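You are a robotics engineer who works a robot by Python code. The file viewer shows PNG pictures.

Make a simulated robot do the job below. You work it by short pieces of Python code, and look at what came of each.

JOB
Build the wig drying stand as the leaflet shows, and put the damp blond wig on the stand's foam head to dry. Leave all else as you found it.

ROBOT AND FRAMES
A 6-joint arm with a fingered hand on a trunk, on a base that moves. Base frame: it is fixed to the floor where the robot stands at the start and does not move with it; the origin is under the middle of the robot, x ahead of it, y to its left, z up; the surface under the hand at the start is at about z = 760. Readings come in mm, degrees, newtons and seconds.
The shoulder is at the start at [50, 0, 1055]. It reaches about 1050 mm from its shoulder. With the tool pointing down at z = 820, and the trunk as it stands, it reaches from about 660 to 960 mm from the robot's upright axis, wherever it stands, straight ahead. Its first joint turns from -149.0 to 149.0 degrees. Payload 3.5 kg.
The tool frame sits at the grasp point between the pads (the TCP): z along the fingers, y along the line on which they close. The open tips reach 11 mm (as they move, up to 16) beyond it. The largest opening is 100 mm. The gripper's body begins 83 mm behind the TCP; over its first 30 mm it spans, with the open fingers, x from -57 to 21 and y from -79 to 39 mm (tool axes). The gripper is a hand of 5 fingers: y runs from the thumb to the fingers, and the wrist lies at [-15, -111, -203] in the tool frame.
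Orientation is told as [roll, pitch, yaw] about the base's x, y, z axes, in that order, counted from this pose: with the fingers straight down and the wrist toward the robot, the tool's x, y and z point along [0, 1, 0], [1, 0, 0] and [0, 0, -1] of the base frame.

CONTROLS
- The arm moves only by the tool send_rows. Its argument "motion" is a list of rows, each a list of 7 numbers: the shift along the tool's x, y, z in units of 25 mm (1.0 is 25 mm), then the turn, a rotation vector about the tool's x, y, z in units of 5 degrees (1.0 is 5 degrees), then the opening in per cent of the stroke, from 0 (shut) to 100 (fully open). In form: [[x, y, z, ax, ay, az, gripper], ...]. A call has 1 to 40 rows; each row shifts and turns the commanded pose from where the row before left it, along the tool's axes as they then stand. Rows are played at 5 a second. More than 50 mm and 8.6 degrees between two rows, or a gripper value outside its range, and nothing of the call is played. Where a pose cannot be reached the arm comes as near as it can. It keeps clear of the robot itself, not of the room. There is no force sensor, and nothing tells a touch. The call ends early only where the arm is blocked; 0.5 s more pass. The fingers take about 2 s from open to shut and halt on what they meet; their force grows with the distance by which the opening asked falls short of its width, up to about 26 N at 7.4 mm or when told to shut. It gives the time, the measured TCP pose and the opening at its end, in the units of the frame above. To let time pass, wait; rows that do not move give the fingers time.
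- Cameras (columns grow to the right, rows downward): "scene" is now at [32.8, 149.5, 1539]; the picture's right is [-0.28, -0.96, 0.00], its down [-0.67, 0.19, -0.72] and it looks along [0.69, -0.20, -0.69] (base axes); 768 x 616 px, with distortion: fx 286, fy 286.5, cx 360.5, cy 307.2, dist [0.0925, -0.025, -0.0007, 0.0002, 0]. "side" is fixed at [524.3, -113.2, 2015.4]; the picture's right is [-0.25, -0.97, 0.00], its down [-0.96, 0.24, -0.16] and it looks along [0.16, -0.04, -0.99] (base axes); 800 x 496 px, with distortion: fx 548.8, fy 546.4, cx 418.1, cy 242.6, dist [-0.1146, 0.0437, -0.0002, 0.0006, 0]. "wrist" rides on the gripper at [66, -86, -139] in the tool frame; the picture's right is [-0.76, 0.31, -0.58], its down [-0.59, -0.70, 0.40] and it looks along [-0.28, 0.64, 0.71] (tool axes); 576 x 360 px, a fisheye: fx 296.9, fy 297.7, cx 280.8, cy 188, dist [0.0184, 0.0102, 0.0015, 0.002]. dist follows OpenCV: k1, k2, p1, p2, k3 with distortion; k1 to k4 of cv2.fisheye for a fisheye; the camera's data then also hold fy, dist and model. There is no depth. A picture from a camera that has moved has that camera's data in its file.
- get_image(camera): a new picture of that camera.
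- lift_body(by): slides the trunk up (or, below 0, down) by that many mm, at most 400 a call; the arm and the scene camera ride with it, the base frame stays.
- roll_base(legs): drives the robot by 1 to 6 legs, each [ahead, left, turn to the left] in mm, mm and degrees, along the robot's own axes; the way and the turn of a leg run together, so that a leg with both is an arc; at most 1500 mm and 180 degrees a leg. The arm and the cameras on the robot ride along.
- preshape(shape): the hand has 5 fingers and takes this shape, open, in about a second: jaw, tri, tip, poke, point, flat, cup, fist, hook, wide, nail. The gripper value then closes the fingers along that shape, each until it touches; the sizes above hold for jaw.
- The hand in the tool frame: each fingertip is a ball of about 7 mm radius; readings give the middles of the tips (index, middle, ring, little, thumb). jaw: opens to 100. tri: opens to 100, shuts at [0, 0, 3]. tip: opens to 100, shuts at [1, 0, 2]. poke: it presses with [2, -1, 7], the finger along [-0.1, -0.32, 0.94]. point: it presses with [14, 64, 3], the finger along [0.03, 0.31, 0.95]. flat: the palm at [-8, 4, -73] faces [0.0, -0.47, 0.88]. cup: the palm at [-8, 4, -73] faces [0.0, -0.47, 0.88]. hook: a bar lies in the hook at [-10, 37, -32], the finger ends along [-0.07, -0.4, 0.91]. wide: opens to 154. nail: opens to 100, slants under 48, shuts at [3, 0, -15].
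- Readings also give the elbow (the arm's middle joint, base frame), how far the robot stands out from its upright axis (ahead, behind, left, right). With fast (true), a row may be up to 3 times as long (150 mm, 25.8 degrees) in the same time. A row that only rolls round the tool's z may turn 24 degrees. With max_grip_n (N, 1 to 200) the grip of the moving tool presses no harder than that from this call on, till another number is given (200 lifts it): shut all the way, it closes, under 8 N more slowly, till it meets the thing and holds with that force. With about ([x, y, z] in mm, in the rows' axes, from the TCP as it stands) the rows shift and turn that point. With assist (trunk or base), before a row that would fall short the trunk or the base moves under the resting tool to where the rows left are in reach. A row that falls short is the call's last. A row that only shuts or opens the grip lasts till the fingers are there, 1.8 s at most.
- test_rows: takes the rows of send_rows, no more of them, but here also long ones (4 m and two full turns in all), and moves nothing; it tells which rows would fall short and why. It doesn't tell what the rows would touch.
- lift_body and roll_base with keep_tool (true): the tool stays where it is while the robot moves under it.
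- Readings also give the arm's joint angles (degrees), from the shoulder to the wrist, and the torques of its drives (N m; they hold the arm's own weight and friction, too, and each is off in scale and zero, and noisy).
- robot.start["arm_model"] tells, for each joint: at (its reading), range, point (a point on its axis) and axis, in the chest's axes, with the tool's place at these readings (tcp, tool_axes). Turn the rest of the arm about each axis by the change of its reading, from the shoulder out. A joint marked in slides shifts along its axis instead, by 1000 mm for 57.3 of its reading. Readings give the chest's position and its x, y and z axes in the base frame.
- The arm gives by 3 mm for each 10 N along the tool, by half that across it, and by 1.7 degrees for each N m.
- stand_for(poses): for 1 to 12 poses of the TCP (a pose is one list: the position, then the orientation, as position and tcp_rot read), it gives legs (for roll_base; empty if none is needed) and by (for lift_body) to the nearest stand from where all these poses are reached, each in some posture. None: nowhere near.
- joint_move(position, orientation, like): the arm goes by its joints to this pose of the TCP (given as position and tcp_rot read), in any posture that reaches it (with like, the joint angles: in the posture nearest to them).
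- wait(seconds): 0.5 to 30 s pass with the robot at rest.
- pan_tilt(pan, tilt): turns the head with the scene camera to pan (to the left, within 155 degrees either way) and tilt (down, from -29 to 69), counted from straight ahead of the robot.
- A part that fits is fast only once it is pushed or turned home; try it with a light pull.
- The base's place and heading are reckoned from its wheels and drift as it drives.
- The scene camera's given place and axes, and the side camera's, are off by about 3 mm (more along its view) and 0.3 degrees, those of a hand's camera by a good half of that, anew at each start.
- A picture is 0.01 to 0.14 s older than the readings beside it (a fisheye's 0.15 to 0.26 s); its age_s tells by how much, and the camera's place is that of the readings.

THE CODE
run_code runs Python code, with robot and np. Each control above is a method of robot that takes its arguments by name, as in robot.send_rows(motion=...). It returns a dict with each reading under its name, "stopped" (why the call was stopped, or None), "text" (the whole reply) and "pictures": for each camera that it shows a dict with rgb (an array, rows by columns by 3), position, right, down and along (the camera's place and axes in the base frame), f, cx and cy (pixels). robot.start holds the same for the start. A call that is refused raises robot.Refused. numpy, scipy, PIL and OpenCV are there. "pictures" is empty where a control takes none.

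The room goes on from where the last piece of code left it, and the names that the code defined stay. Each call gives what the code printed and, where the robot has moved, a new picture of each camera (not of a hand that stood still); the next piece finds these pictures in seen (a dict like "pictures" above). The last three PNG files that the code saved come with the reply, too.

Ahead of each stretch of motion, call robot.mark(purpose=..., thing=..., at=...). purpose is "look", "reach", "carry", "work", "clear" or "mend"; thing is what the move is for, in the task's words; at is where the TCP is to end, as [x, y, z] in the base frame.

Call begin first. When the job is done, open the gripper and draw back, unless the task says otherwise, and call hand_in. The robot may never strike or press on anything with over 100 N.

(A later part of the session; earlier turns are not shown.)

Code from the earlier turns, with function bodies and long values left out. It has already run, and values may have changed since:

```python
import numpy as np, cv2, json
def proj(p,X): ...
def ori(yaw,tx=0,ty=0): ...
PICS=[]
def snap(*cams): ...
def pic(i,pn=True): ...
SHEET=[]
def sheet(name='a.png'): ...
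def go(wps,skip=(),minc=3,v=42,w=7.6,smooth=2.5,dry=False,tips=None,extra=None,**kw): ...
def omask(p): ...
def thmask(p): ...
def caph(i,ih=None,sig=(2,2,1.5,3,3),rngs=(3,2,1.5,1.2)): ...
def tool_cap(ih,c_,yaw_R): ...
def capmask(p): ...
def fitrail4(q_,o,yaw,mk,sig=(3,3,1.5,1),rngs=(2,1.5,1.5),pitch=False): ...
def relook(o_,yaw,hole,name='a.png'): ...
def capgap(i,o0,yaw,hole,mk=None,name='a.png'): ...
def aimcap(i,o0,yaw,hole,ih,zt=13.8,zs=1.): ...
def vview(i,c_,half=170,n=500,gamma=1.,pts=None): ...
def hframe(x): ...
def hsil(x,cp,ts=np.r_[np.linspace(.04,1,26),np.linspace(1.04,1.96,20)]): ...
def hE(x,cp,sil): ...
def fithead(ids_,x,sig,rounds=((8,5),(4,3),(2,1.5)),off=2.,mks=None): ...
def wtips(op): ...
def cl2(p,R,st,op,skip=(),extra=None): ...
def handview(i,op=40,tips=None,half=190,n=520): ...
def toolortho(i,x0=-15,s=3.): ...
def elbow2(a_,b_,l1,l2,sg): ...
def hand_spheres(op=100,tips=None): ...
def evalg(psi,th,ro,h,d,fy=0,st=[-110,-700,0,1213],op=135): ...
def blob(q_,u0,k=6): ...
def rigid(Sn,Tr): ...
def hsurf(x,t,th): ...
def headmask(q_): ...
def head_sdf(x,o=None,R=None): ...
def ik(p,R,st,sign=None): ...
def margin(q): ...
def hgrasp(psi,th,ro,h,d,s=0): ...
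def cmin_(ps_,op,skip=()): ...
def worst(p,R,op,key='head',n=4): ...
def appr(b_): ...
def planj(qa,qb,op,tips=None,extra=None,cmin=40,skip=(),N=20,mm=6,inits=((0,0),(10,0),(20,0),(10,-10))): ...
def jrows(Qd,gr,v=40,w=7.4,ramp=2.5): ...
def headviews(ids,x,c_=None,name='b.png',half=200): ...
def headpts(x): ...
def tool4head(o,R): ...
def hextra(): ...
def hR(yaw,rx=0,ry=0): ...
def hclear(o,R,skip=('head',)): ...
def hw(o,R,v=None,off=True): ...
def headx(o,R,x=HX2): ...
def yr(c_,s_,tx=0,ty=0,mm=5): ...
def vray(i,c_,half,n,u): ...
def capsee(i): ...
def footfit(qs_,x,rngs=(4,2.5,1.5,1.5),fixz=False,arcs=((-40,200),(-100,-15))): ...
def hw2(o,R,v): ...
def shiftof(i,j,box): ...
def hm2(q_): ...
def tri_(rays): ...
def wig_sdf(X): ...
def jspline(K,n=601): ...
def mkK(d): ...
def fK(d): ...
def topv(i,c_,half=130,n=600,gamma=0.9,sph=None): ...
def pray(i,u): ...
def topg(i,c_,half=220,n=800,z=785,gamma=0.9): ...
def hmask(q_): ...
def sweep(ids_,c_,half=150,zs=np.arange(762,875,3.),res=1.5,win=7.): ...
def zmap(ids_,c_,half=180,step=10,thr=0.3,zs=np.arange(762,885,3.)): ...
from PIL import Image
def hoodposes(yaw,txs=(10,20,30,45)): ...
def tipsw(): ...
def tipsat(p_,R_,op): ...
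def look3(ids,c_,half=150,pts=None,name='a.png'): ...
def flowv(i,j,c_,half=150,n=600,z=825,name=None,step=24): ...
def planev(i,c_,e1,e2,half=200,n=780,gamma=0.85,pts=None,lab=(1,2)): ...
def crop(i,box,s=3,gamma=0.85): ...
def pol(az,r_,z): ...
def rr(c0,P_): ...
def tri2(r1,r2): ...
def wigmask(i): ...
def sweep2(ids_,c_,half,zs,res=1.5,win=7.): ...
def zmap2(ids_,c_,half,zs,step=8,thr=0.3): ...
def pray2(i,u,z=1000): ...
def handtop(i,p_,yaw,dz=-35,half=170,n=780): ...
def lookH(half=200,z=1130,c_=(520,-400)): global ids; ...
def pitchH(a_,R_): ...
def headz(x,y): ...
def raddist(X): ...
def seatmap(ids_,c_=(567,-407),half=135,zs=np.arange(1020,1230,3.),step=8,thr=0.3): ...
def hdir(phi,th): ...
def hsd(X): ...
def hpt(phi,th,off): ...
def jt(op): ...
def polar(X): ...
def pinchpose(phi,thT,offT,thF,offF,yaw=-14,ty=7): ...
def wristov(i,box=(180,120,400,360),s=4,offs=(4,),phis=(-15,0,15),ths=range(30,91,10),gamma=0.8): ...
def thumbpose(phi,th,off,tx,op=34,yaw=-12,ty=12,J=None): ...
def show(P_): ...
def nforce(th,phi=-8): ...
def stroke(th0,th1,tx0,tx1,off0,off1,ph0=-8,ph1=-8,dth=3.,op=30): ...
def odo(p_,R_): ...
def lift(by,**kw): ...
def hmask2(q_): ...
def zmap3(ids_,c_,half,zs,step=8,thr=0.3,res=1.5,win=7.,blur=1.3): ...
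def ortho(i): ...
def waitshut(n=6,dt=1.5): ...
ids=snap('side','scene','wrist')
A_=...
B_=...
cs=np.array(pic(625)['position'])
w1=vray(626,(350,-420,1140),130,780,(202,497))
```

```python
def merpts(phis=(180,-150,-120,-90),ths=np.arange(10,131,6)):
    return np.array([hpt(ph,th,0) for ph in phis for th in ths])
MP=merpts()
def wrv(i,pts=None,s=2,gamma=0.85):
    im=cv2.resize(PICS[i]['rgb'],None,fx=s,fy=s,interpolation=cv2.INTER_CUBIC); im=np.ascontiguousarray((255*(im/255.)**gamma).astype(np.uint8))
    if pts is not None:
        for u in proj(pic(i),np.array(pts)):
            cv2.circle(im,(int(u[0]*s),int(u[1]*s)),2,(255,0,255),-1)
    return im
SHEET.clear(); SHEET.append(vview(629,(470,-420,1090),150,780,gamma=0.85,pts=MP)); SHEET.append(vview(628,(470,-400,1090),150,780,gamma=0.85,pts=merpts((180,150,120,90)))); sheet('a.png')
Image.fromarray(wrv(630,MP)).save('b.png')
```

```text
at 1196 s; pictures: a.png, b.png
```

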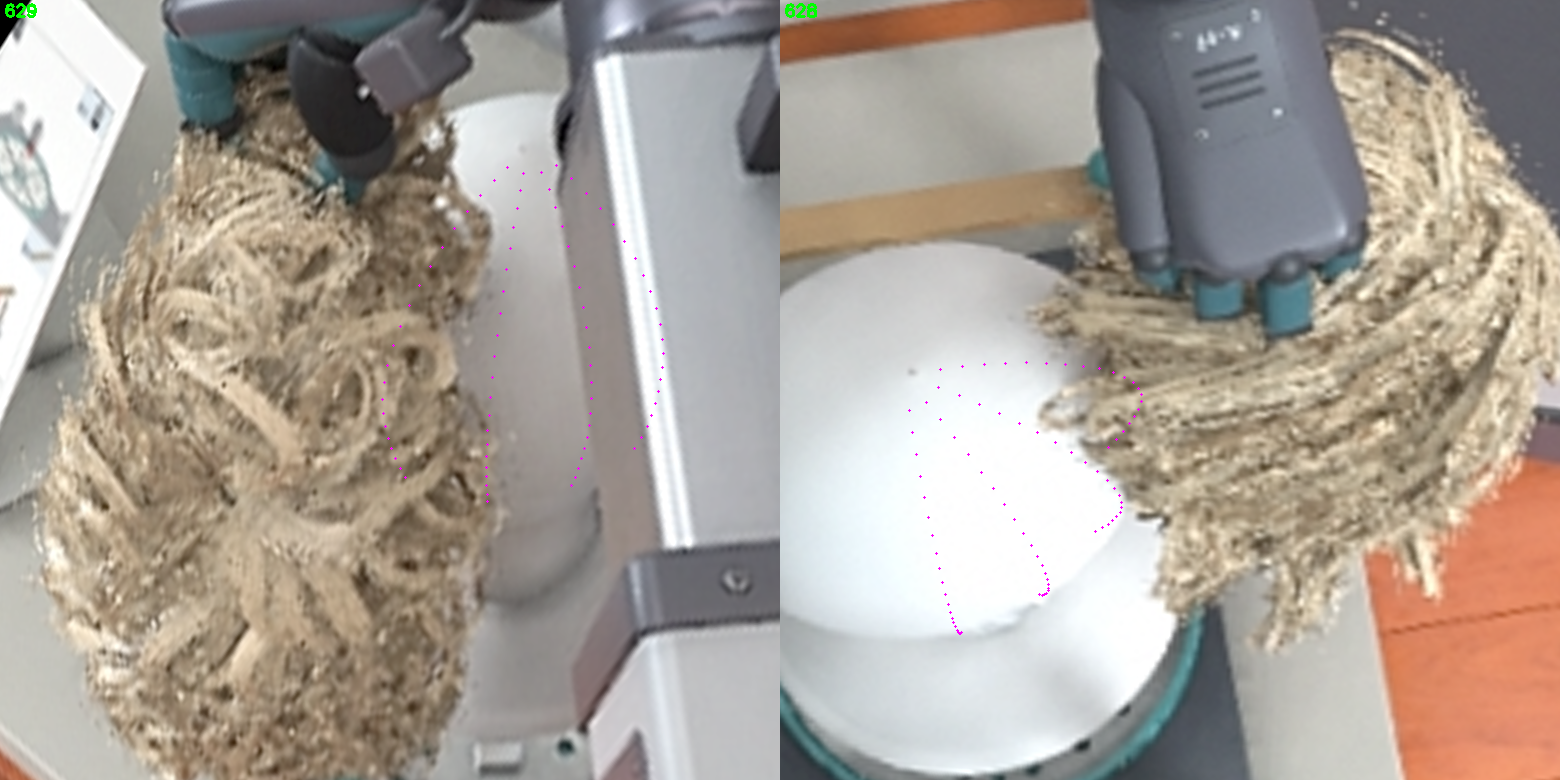

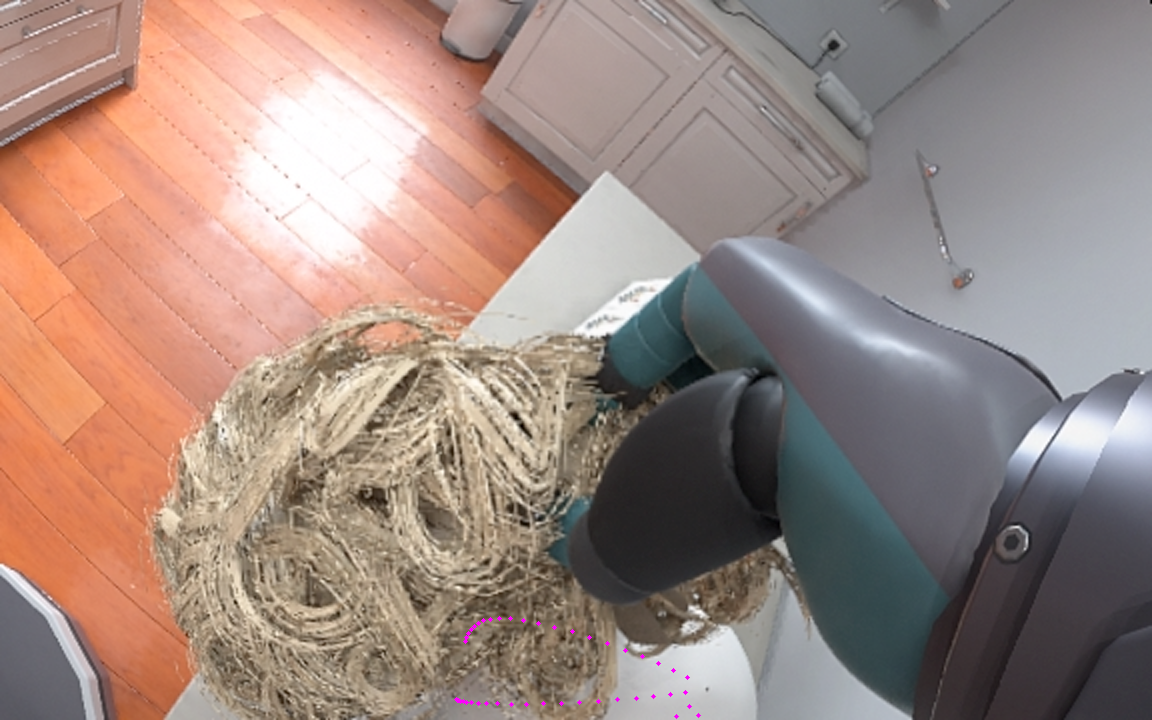

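```python
r=go([((445,-419,1204),ori(95,0,4),0,6),((475,-423,1200),ori(95,0,4),0,6)],skip=('wig',))
lookH(half=170,z=1130,c_=(500,-400))
SHEET.clear(); SHEET.append(topg(ids['side'],(500,-400),170,780,z=1130,gamma=1.0)); SHEET.append(vview(ids['scene'],(490,-420,1090),170,780,gamma=0.85,pts=MP)); sheet('a.png')
Image.fromarray(wrv(ids['wrist'],MP)).save('b.png')
```

```text
rows 13 margin 21.0 jump 1 qmin [-46. 109.   0.   6.  29. -87. -47.] qmax [-42. 110.   0.   7.  31. -86. -42.] {'head': 61}
t 1200.9 at [ 476.  -423.2 1199.4] err [ 1.  -0.2 -0.6] rerr [-0.1  -0.01  0.3 ] w 2.6 F [-0.2  0.9 -2.4] t6 0.04
pics {'side': 631, 'scene': 632, 'wrist': 633}
[[467.0, -414.0, 1197.0], [485.0, -411.0, 1194.0], [504.0, -418.0, 1197.0], [518.0, -415.0, 1208.0], [477.0, -431.0, 1196.0]]
at 1203 s; pictures: scene, wrist, side, a.png, b.png
```

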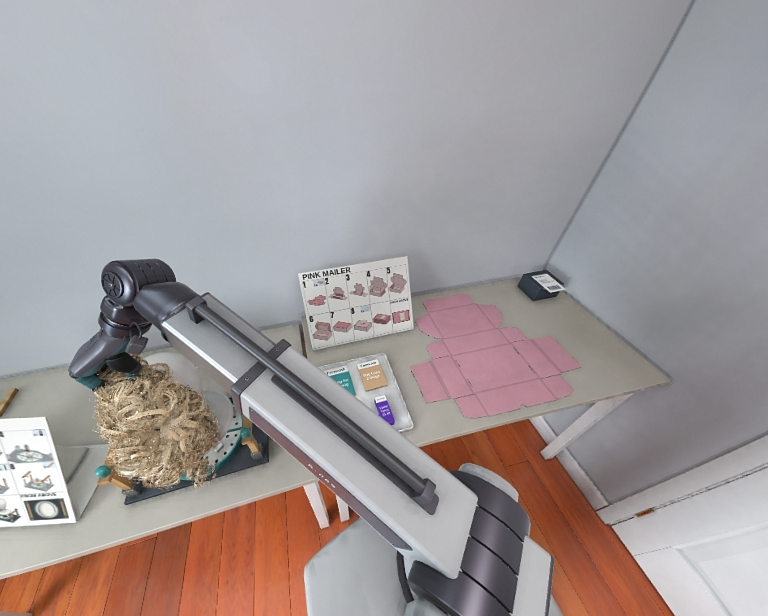

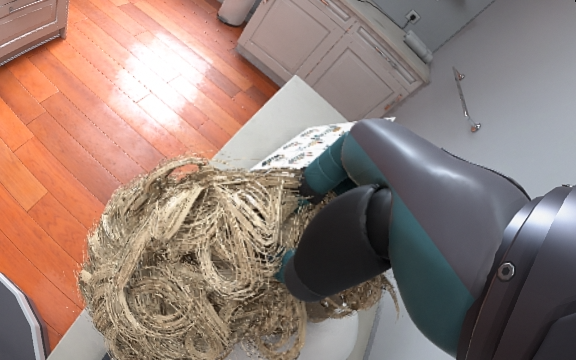

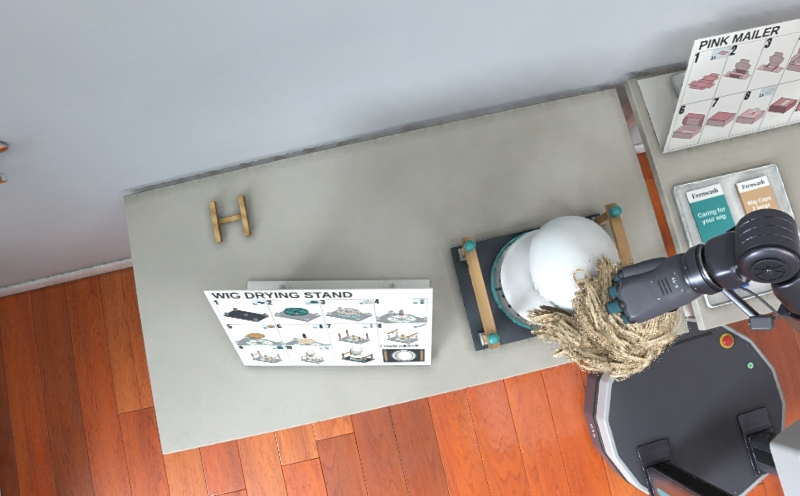

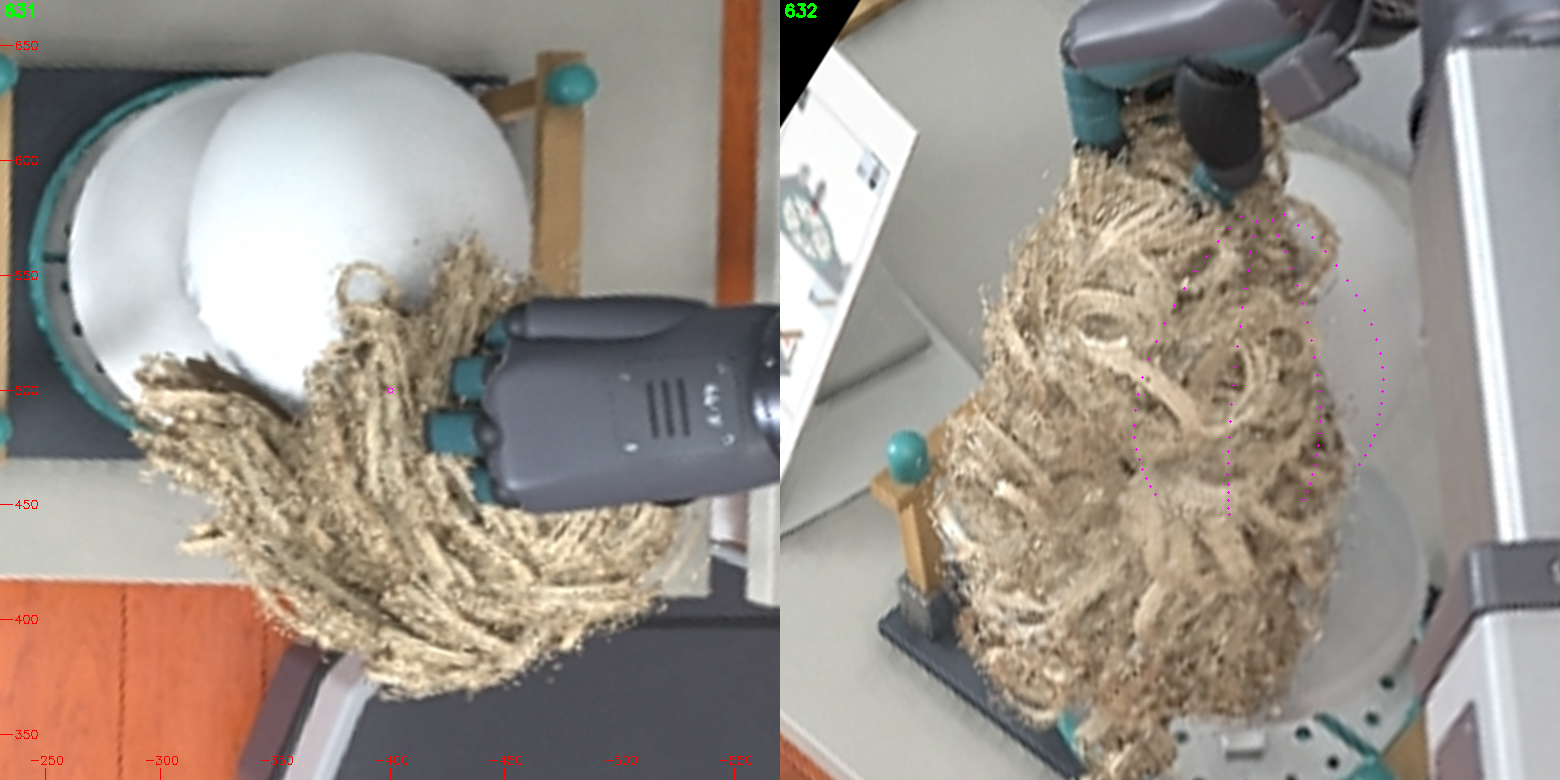

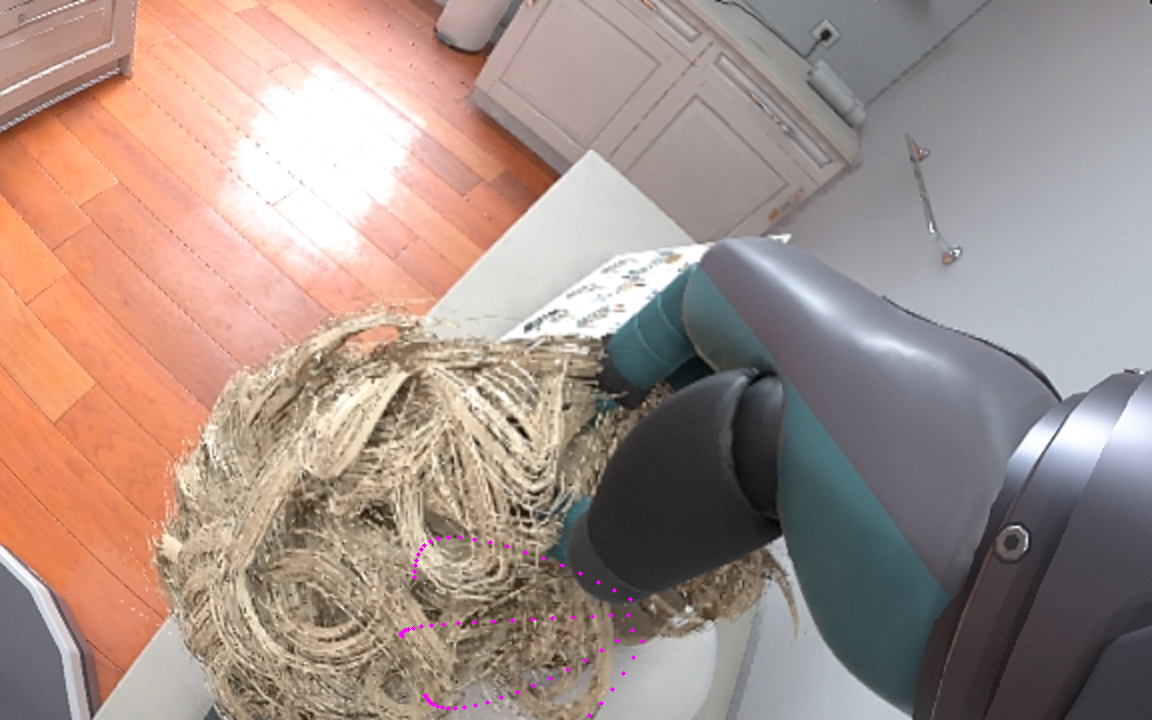

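```python
r=go([((535,-415,1196),ori(94,0,4),0,6)],skip=('wig',))
def lookW(c_=(530,-400)):
    global ids
    ids=snap('side','scene','wrist'); print(tipsw().round(0).tolist())
    SHEET.clear(); SHEET.append(topg(ids['side'],c_,170,780,z=1130,gamma=1.0)); SHEET.append(vview(ids['scene'],(c_[0],c_[1]-15,1080),170,780,gamma=0.85,pts=MP)); sheet('a.png')
    Image.fromarray(wrv(ids['wrist'],MP)).save('b.png')
lookW()
```

```text
rows 14 margin 18.8 jump 0 qmin [-42. 107.   0.   7.  31. -87. -50.] qmax [-39. 109.   0.   9.  32. -87. -47.] {'head': 45}
t 1205.7 at [ 537.3 -414.2 1195.2] err [ 2.3  0.8 -0.8] rerr [-0.21  0.09  0.4 ] w 2.6 F [-0.8  0.6 -1.8] t6 -0.02
pics {'side': 634, 'scene': 635, 'wrist': 636}
[[528.0, -405.0, 1192.0], [547.0, -402.0, 1189.0], [565.0, -409.0, 1193.0], [580.0, -407.0, 1204.0], [538.0, -422.0, 1192.0]]
at 1207 s; pictures: scene, wrist, side, a.png, b.png
```

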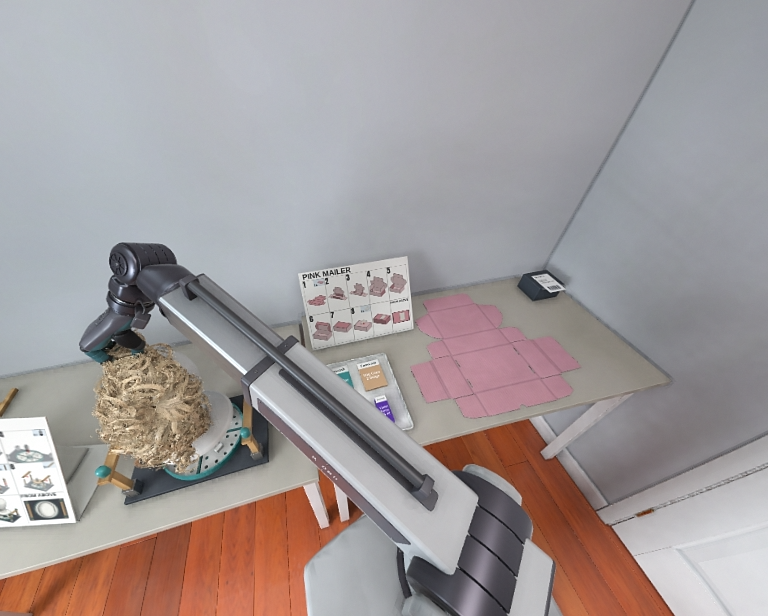

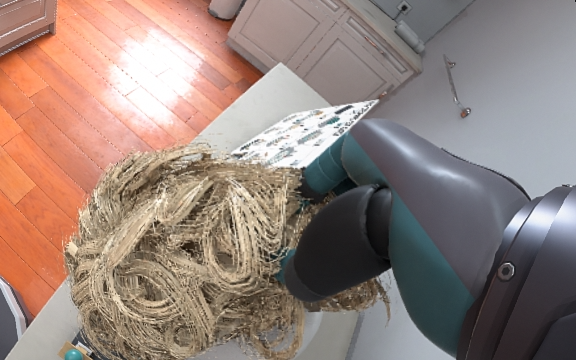

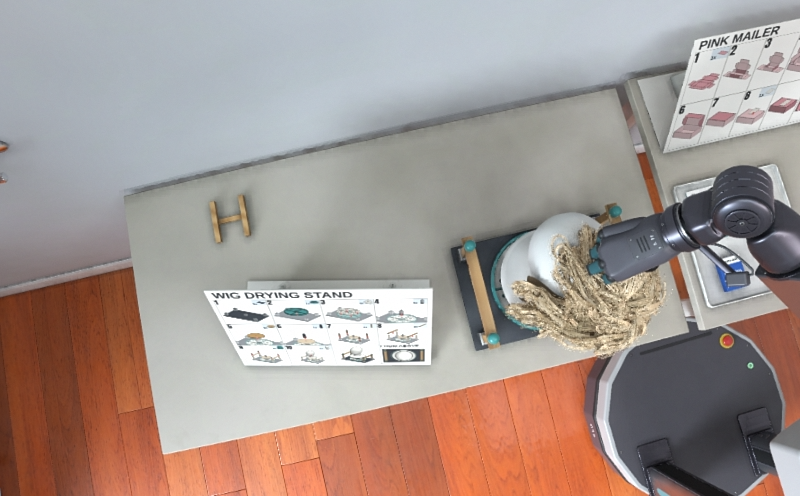

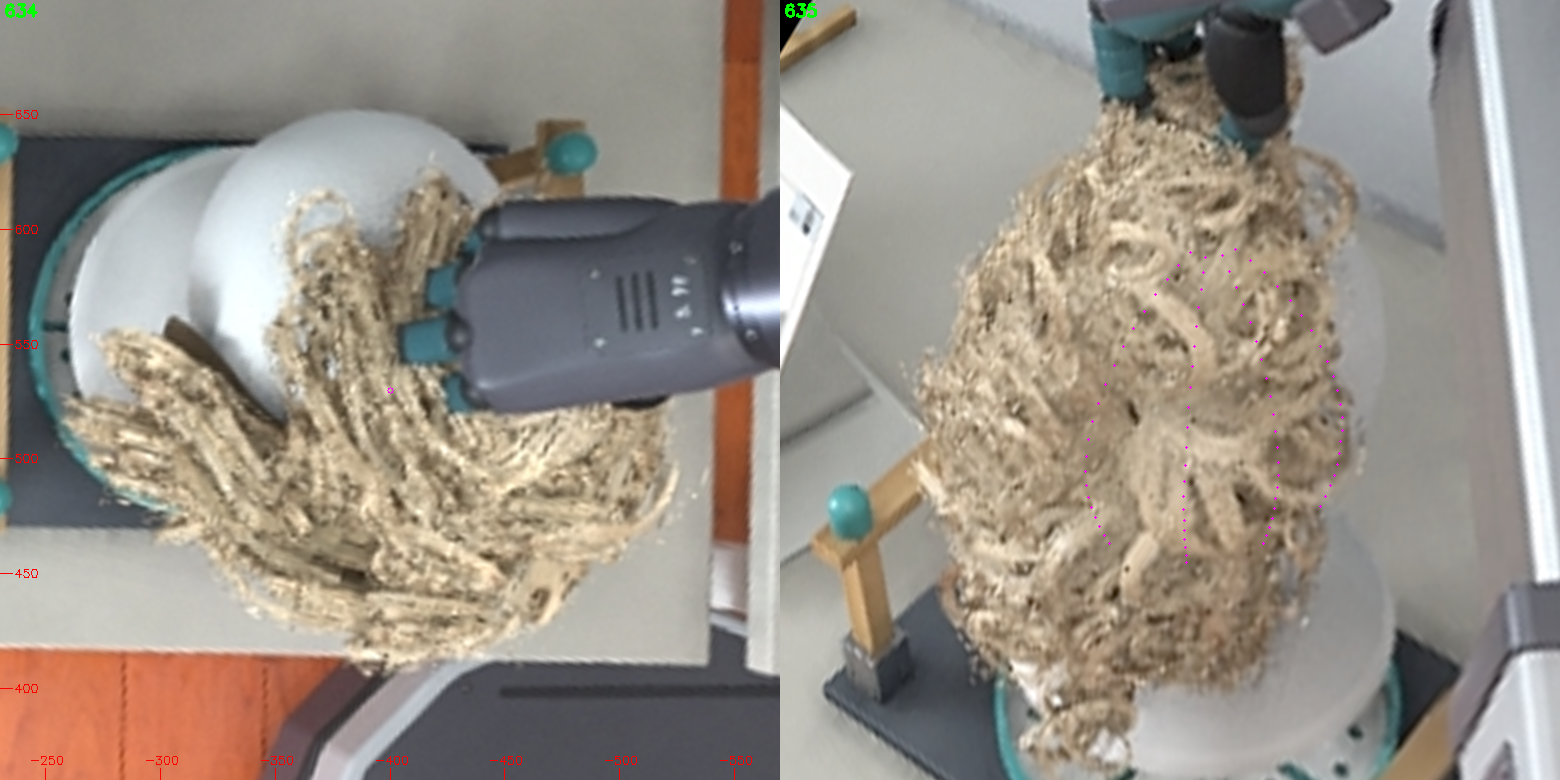

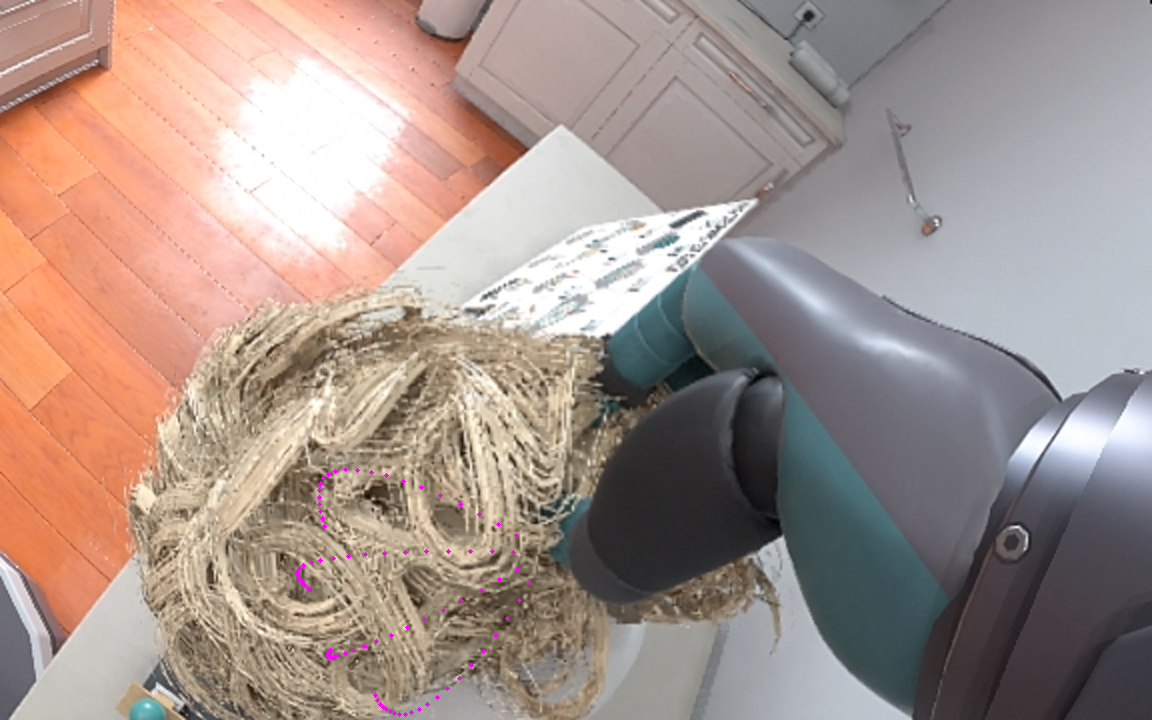

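```python
r=go([((590,-415,1192),ori(92,0,4),0,5)],skip=('wig',))
lookW((560,-400))
```

```text
rows 15 margin 18.0 jump 0 qmin [-39. 106.   0.   9.  32. -87. -51.] qmax [-36. 107.   0.  11.  32. -86. -50.] {'head': 41}
t 1210.2 at [ 592.3 -415.  1191.2] err [ 2.3 -0.  -0.8] rerr [-0.4  -0.01  0.  ] w 2.7 F [-0.8  0.2 -0.3] t6 -0.03
pics {'side': 637, 'scene': 638, 'wrist': 639}
[[585.0, -406.0, 1189.0], [602.0, -403.0, 1185.0], [621.0, -411.0, 1189.0], [635.0, -409.0, 1200.0], [593.0, -423.0, 1188.0]]
at 1212 s; pictures: scene, wrist, side, a.png, b.png
```

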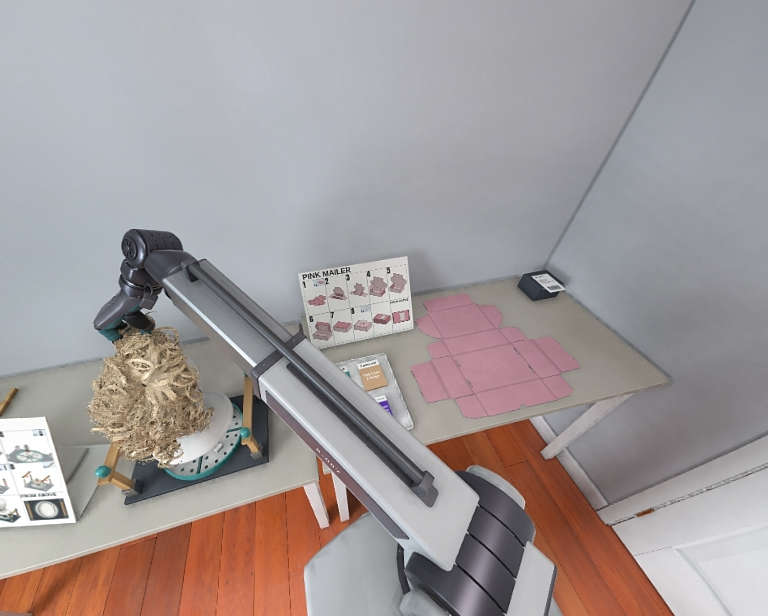

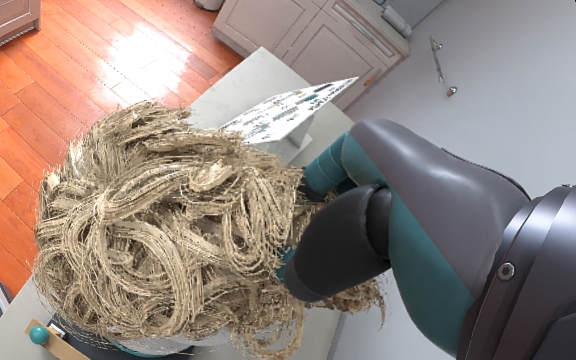

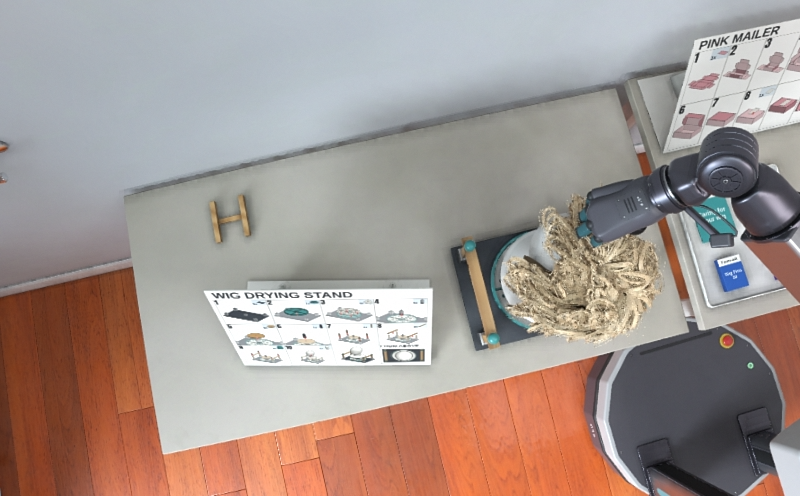

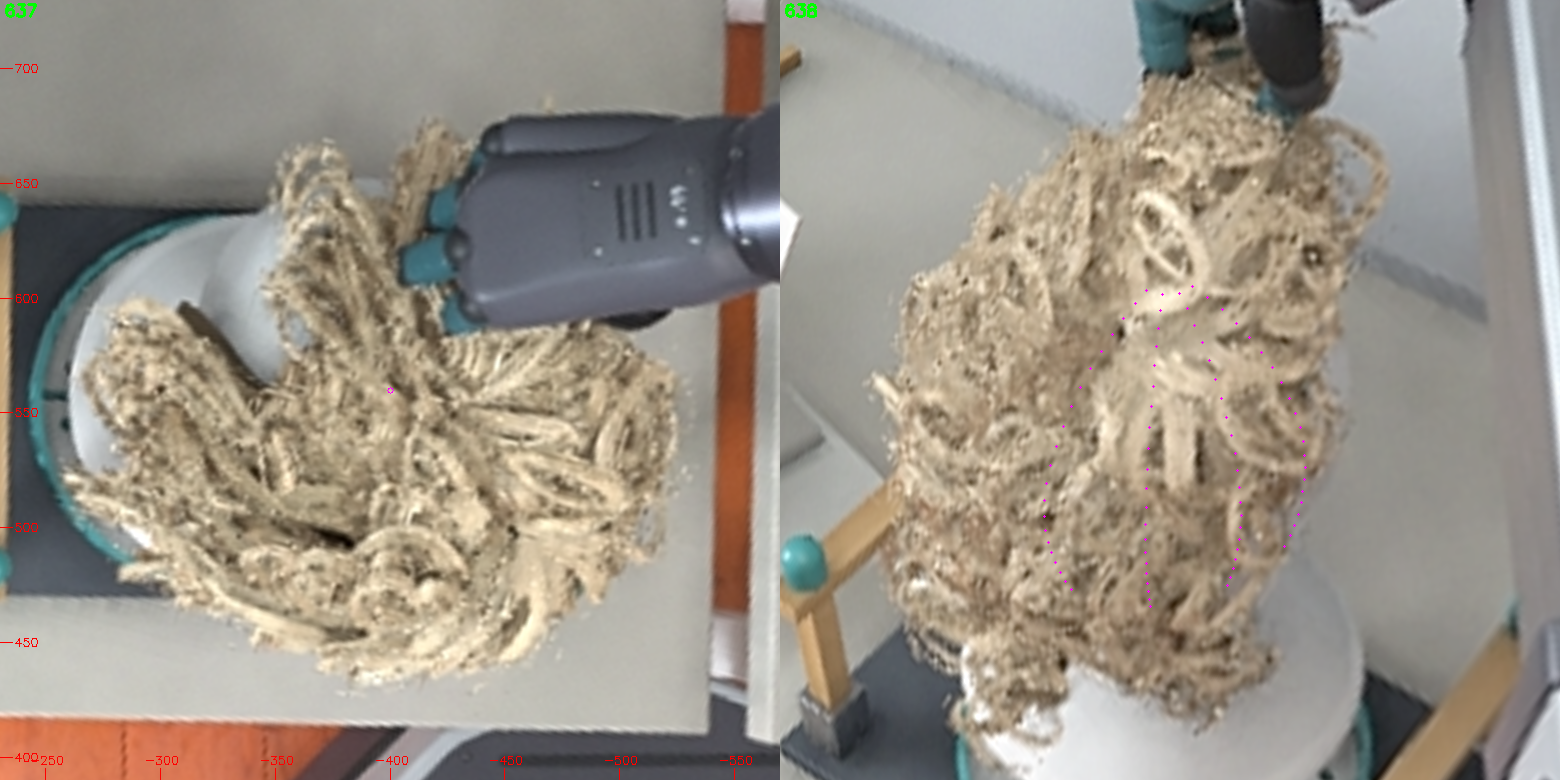

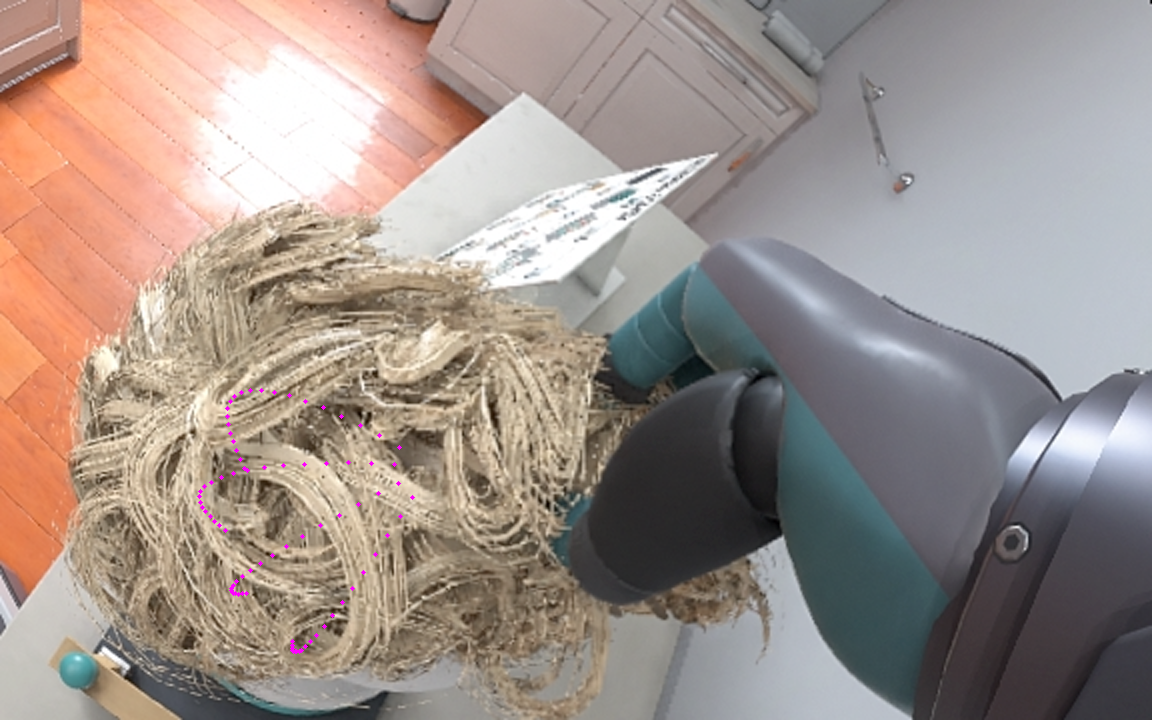

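```python
cs=np.array(pic(637)['position'])
X,e=tri_([rr(cs,(497,-453,1130)),vray(638,(560,-415,1080),170,780,(340,330))]); print(X,e,polar(X))
X,e=tri_([rr(cs,(497,-453,1130)),vray(638,(560,-415,1080),170,780,(340,330)),pray2(639,(101,208))]); print(X,e,polar(X))
SHEET.clear(); SHEET.append(topg(637,(540,-440),110,780,z=1160,gamma=1.0)); SHEET.append(vview(638,(540,-450,1080),130,780,gamma=0.9)); sheet('a.png')
Image.fromarray(crop(639,(20,180,340,360),s=5,gamma=0.9)).save('b.png')
```

```text
[ 498.67 -435.52 1175.98] [0.4, 0.4] (-158, 33, 55)
[ 498.9  -441.27 1170.87] [3.9, 7.5, 10.0] (-154, 35, 52)
at 1212 s; pictures: a.png, b.png
```

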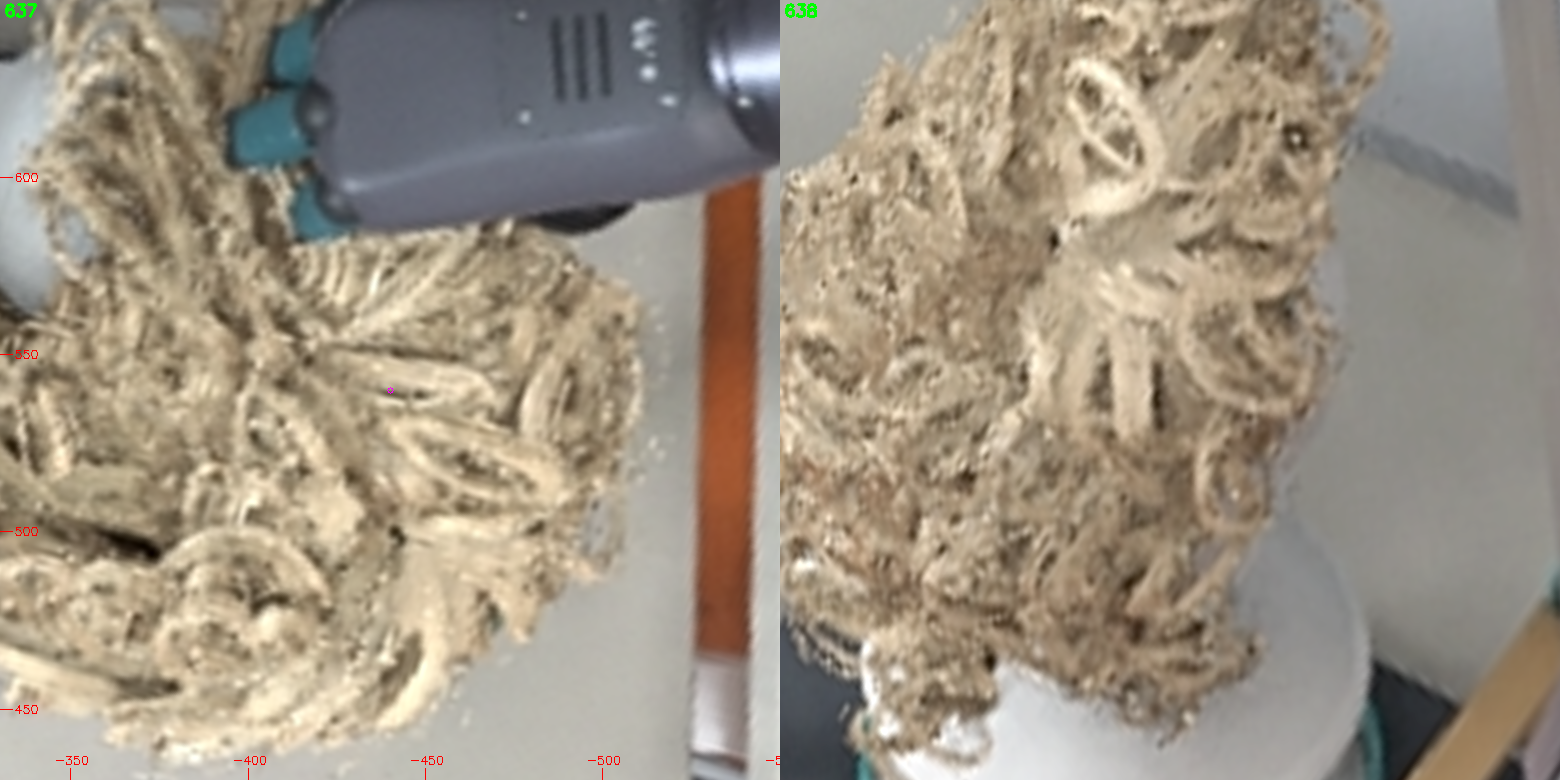

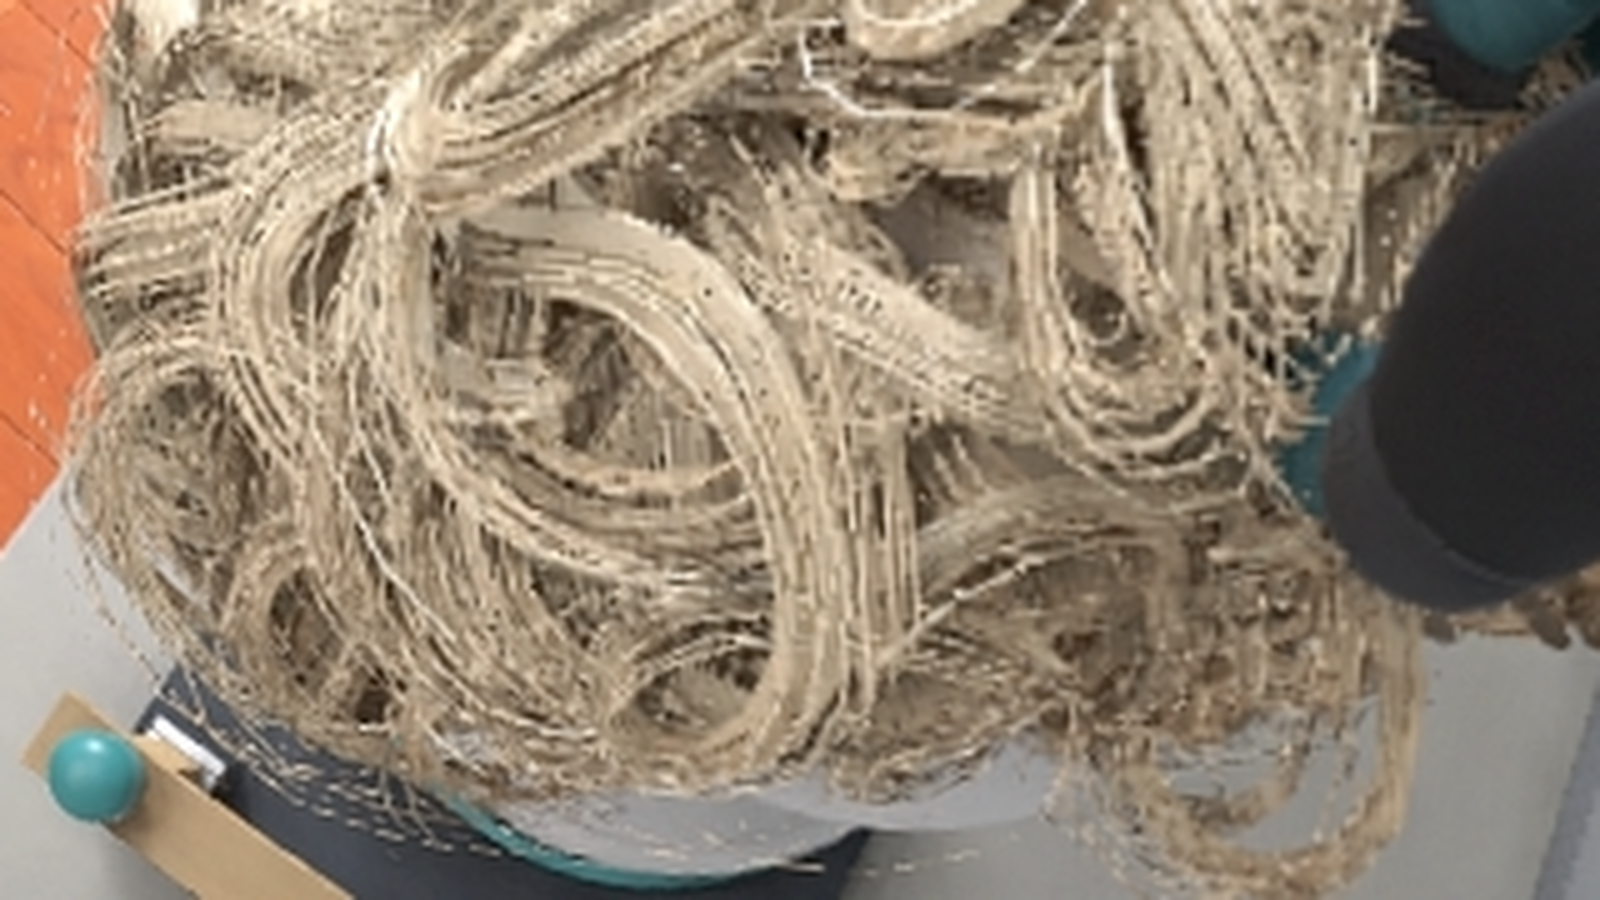

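```python
seatmap([637,638],c_=(560,-407),half=135)
seatmap([637,639],c_=(560,-407),half=135)
print('first hooding at TCP 565')
seatmap([559,560],c_=(560,-407),half=135)
```

```text
6 -338 -350 -362 -374 -386 -398 -410 -422 -434 -446 -459 -471 -483 -495 -507 -519 -531
  688    .    .    .    .    .    .    .    .    .    .    .    .    .    .    .    .    .    .    .    .    .    .
  676    .    .    .    .    .    .    .    .    .    .    .    .    .    .    .    .    .    .    .    .    .    .
  664    .    .    .    .    .    .    .    .    .    .    .    .    .   16    .    .    .    .    .    .    .    .
  652    .    .    .    .    .    .    .    .    .    .    .    .    .    .    .    .    .    .    .    .    .    .
  640    .    .    .    .    .    .    .    .    .  -10   -9   -4    .    3    .    .    .    .    .    .    .    .
  628    .    .    .    .    .    .    .    .    .  -21  -21    .    .    .    .    .    .    .    .    .    .    .
  616    .    .    .    .    .    .    .    .    .    3  -33  -34  -25    .    .    .    .    .    .    .    .    .
  604    .    .    .    .    .    .    .    .    3   -1    .    .  -35    .    .    .    .    .    .    .    .    .
  592    .    .   33    .    .    .    .    .    .    .  -10  -40  -39  -42    .    .    .    .    .    .    .    .
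  580    .    .    .   19   11    .    .    .  -20  -21    .    .  -59  -46  -31   -7    .    .    .    .    .    .
  568    .    .    .    .    .   -3  -15    .    .    .    .  -66  -56  -45  -33   -3    5    .    .    .    .    .
  556    .    .    .    .    .   -3  -14  -26  -33  -40    .  -63  -54    .    8  -22  -10    6    .    .    .    .
  544    .    .    .    .    .    .    .    .  -30  -25  -29  -55  -47   64  -30  -17   -5    8   20    .    .    .
  532    .    .    .    .   18    .    .    .  -16  -22   72    .    .  -33  -24  -13   -1    .    .    .    .    .
  520    .   51    .    .   23    .    .    .   14  -16   75   72   20   86   89   92   88    .    .    .    .    .
  507    .   55   44   33   22    .    .    .    .    .   40   70   71   79   81    0   10    .    .    .    .    .
  495    .    .    .   39   37    .    .   25    .   66   67   72   73   54    .   27   67   33   77    .    .    .
  483    .    .    .    .    .    .    .    .    .    .   78   78    .    .   86   92   61   68    .   52    .    .
  471    .    .    .    .    .   47   43    .    .   73   16    .    .    .    .   33   66    .    .   59    .    .
  459    .    .    .    .    .   57   52   47   47    .    .    .    .   30    .    .    .    .    .    .    .    .
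  447    .    .    .    .    .    .    .    .   57   42   36   33    .    .    .    .    .    .    .    .    .    .
  435    .    .    .    .    .    .    .    .    .    .    .    .    .    .    .    .    .    .    .    .    .    .
      -278 -290 -302 -314 -326 -338 -350 -362 -374 -386 -398 -410 -422 -434 -446 -459 -471 -483 -495 -507 -519 -531
  688    .    .    .    .    .    .    .    .    .    .    .    .    .    .    .    .    .    .    .    .    .    .
  676    .    .    .    .    .    .    .    .    .    .    .    .    .    .    .    .    .    .    .    .    .    .
  664    .    .    .    .    .    .    .    .    .    .    .    .    .    .    .    .    .    .    .    .    .    .
  652    .    .    .    .    .    .    .    .    .    .    1    .    .   12    .    .    .    .    .    .    .    .
  640    .    .    .    .    .    .    .    .    .   -6    .    .    .    2    .    .    .    .    .    .    .    .
  628    .    .    .    .    .    .    .    .    .    .    .    .    .    .    .    .    .    .    .    .    .    .
  616    .    .    .    .    .    .    .    .    .  -28  -35    .    .    .    .    .    .    .    .    .    .    .
  604    .    .    .    .    .    .    .   31   29  -21  -48  -38  -36  -21    .    .    .    .    .    .    .    .
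  592    .    .   33    .   12    .    .    .    .  -21  -59  -45  -17    .    .    .    .    .    .    .    .    .
  580    .    .   43    .   10    .    .    .  -36  -47    .  -16  -20    .  -23    .    .    .    .    .    .    .
  568    .    .    .    .    .    .  -17  -29    .  -50    .  -11    .  -30  -34  -10    1    .    .    .    .    .
  556    .    .    .    .    7   15  -16  -26    .    6    4  -37    .  -29  -34   -9    2    .    .    .    .    .
  544    .   48   36   34    9    0    .   28   12    .  -54   79   83   90    .   -5    2    .    .    .    .    .
  532    .    .   37   25   12   10    2  -19  -27  -38  -44  -29  -45    .   78   81   86    .    .    .    .    .
  520   63    .   40   28   35    .    7   39    .  -27  -33   -5   -3   95    3    .    1    .   25    .    .    .
  507   67   56   45   34    .   12    6   11    .  -11   -9  -10    5    .    .   -2    .    .   55    .    .    .
  495    .    .   51   41    .   28   25   20   22   -2    0   -1    .    .    .    .    .    .   34    .    .    .
  483    .    .    .    .   39   28   22   11    7    5   65   65    .    .    7    .   61   70    .    .    .    .
  471    .    .    .    .    .   36    .    .    .    .   69    7    .   14    .   41   68    .    .    .    .    .
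  459    .    .    .    .    .   49   43   37   43   39    .    .   64   63    .    .    .    .    .    .    .    .
  447    .    .    .    .    .    .    .    .   51   50   35   48    .    .    .   52    .    .    .    .    .    .
  435    .    .    .    .    .    .    .    .    .    .   49   50    .    .    .    .    .    .    .    .    .    .
first hooding at TCP 565
      -278 -290 -302 -314 -326 -338 -350 -362 -374 -386 -398 -410 -422 -434 -446 -459 -471 -483 -495 -507 -519 -531
  688    .    .    .    .    .    .    .    .    .    .    .    .    .    .    .    .    .    .    .    .    .    .
  676    .    .    .    .    .    .    .    .    .    .    .    .    .    .    .    .    .    .    .    .    .    .
  664    .    .    .    .    .    .    .    .    .    .    .    .    .    .    .    .    .    .    .    .    .    .
  652    .    .    .    .    .    .    .    .    .    .    .    .    .    .    .    .    .    .    .    .    .    .
  640    .    .    .    .    .    .    .    .    .    .    .    .    .    .    .    .    .    .    .    .    .    .
  628    .    .    .   37   26    .    .    .  -10    .    .    .    .    .    .    .    .    .    .    .    .    .
  616    .    .    .    .   21    .    .  -13  -23    .    .    .    .    .    .    .    .    .    .    .    .    .
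  604    .   63   61    .   16    4   -2  -12    .    .    .    .    .    .    .    .    .    .    .    .    .    .
  592    .    .   60    .    .    .    .    .    .    .    .    .    .    .    .    .    .    .    .    .    .    .
  580    .    .    .    .    .    .    .    .    .    .    .    .    .    .    .    .    .    .    .    .    .    .
  568    .    .    .    .    .    .    .  -29   84    .    .    .    .    .  -19    .    .    .    .    .    .    .
  556    .    .    .    .    .    .    .  -28  -40   79  -36  -73    .    .  -18   -9    .    .    .    .    .    .
  544    .    .    .   49   48    .   26   63  -32   78  -33  -62  -52    .    .    .    .    .    .    .    .    .
  532    .    .    .    .    .    .   29    .    .    .    .    .   38    .    .    .    .    .    .    .    .    .
  520    .    .    .    .    .    .    .   44    .   26  -38    .  -32    .    .    .    .    .    .    .    .    .
  507    .    .    .   34    .    .    .    .    .    .   -9    .    .    .    .   49    .    .    .    .    .    .
  495    .    .    .    .    .    .    .   47    .    .    .    .    .   57   15   23   14   24    .    .    .    .
  483    .    .    .    .    .    .    .    .    .   11    .    .   -2   19   23   15   24    .    .    .    .    .
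  471    .    .    .    .    .   36   35   29    .    .    .    .    .   26   29   35   32    .    .    .    .    .
  459    .    .    .    .    .    .   49   40   34   24    .    .    .   35   35   48   41    .    .    .    .    .
  447    .    .    .    .    .    .    .    .    .    .    .    .    .    .    .    .    .    .    .    .    .    .
  435    .    .    .    .    .    .    .    .    .    .    .    .    .    .    .    .    .    .    .    .    .    .
at 1212 s; pictures: none, as the robot has not moved
```

```python
robot.mark(purpose='work',thing='damp blond wig (unroll its right wall)',at=[535,-478,1188])
r=go([((555,-440,1197),ori(91,0,4),0,7),((532,-478,1188),ori(90,0,4),0,7)],skip=('wig',))
lookW((530,-440))
```

```text
rows 17 margin 18.1 jump 0 qmin [-36. 106.   0.   7.  32. -87. -51.] qmax [-34. 108.   0.  11.  32. -86. -49.] {'head': 42}
t 1215.5 at [ 535.2 -478.8 1187.5] err [ 3.2 -0.8 -0.5] rerr [-0.2 -0.   0. ] w 2.7 F [-0.3  0.  -2. ] t6 0.07
pics {'side': 640, 'scene': 641, 'wrist': 642}
[[528.0, -470.0, 1185.0], [546.0, -467.0, 1182.0], [564.0, -476.0, 1185.0], [578.0, -475.0, 1196.0], [536.0, -487.0, 1184.0]]
at 1217 s; pictures: scene, wrist, side, a.png, b.png
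```

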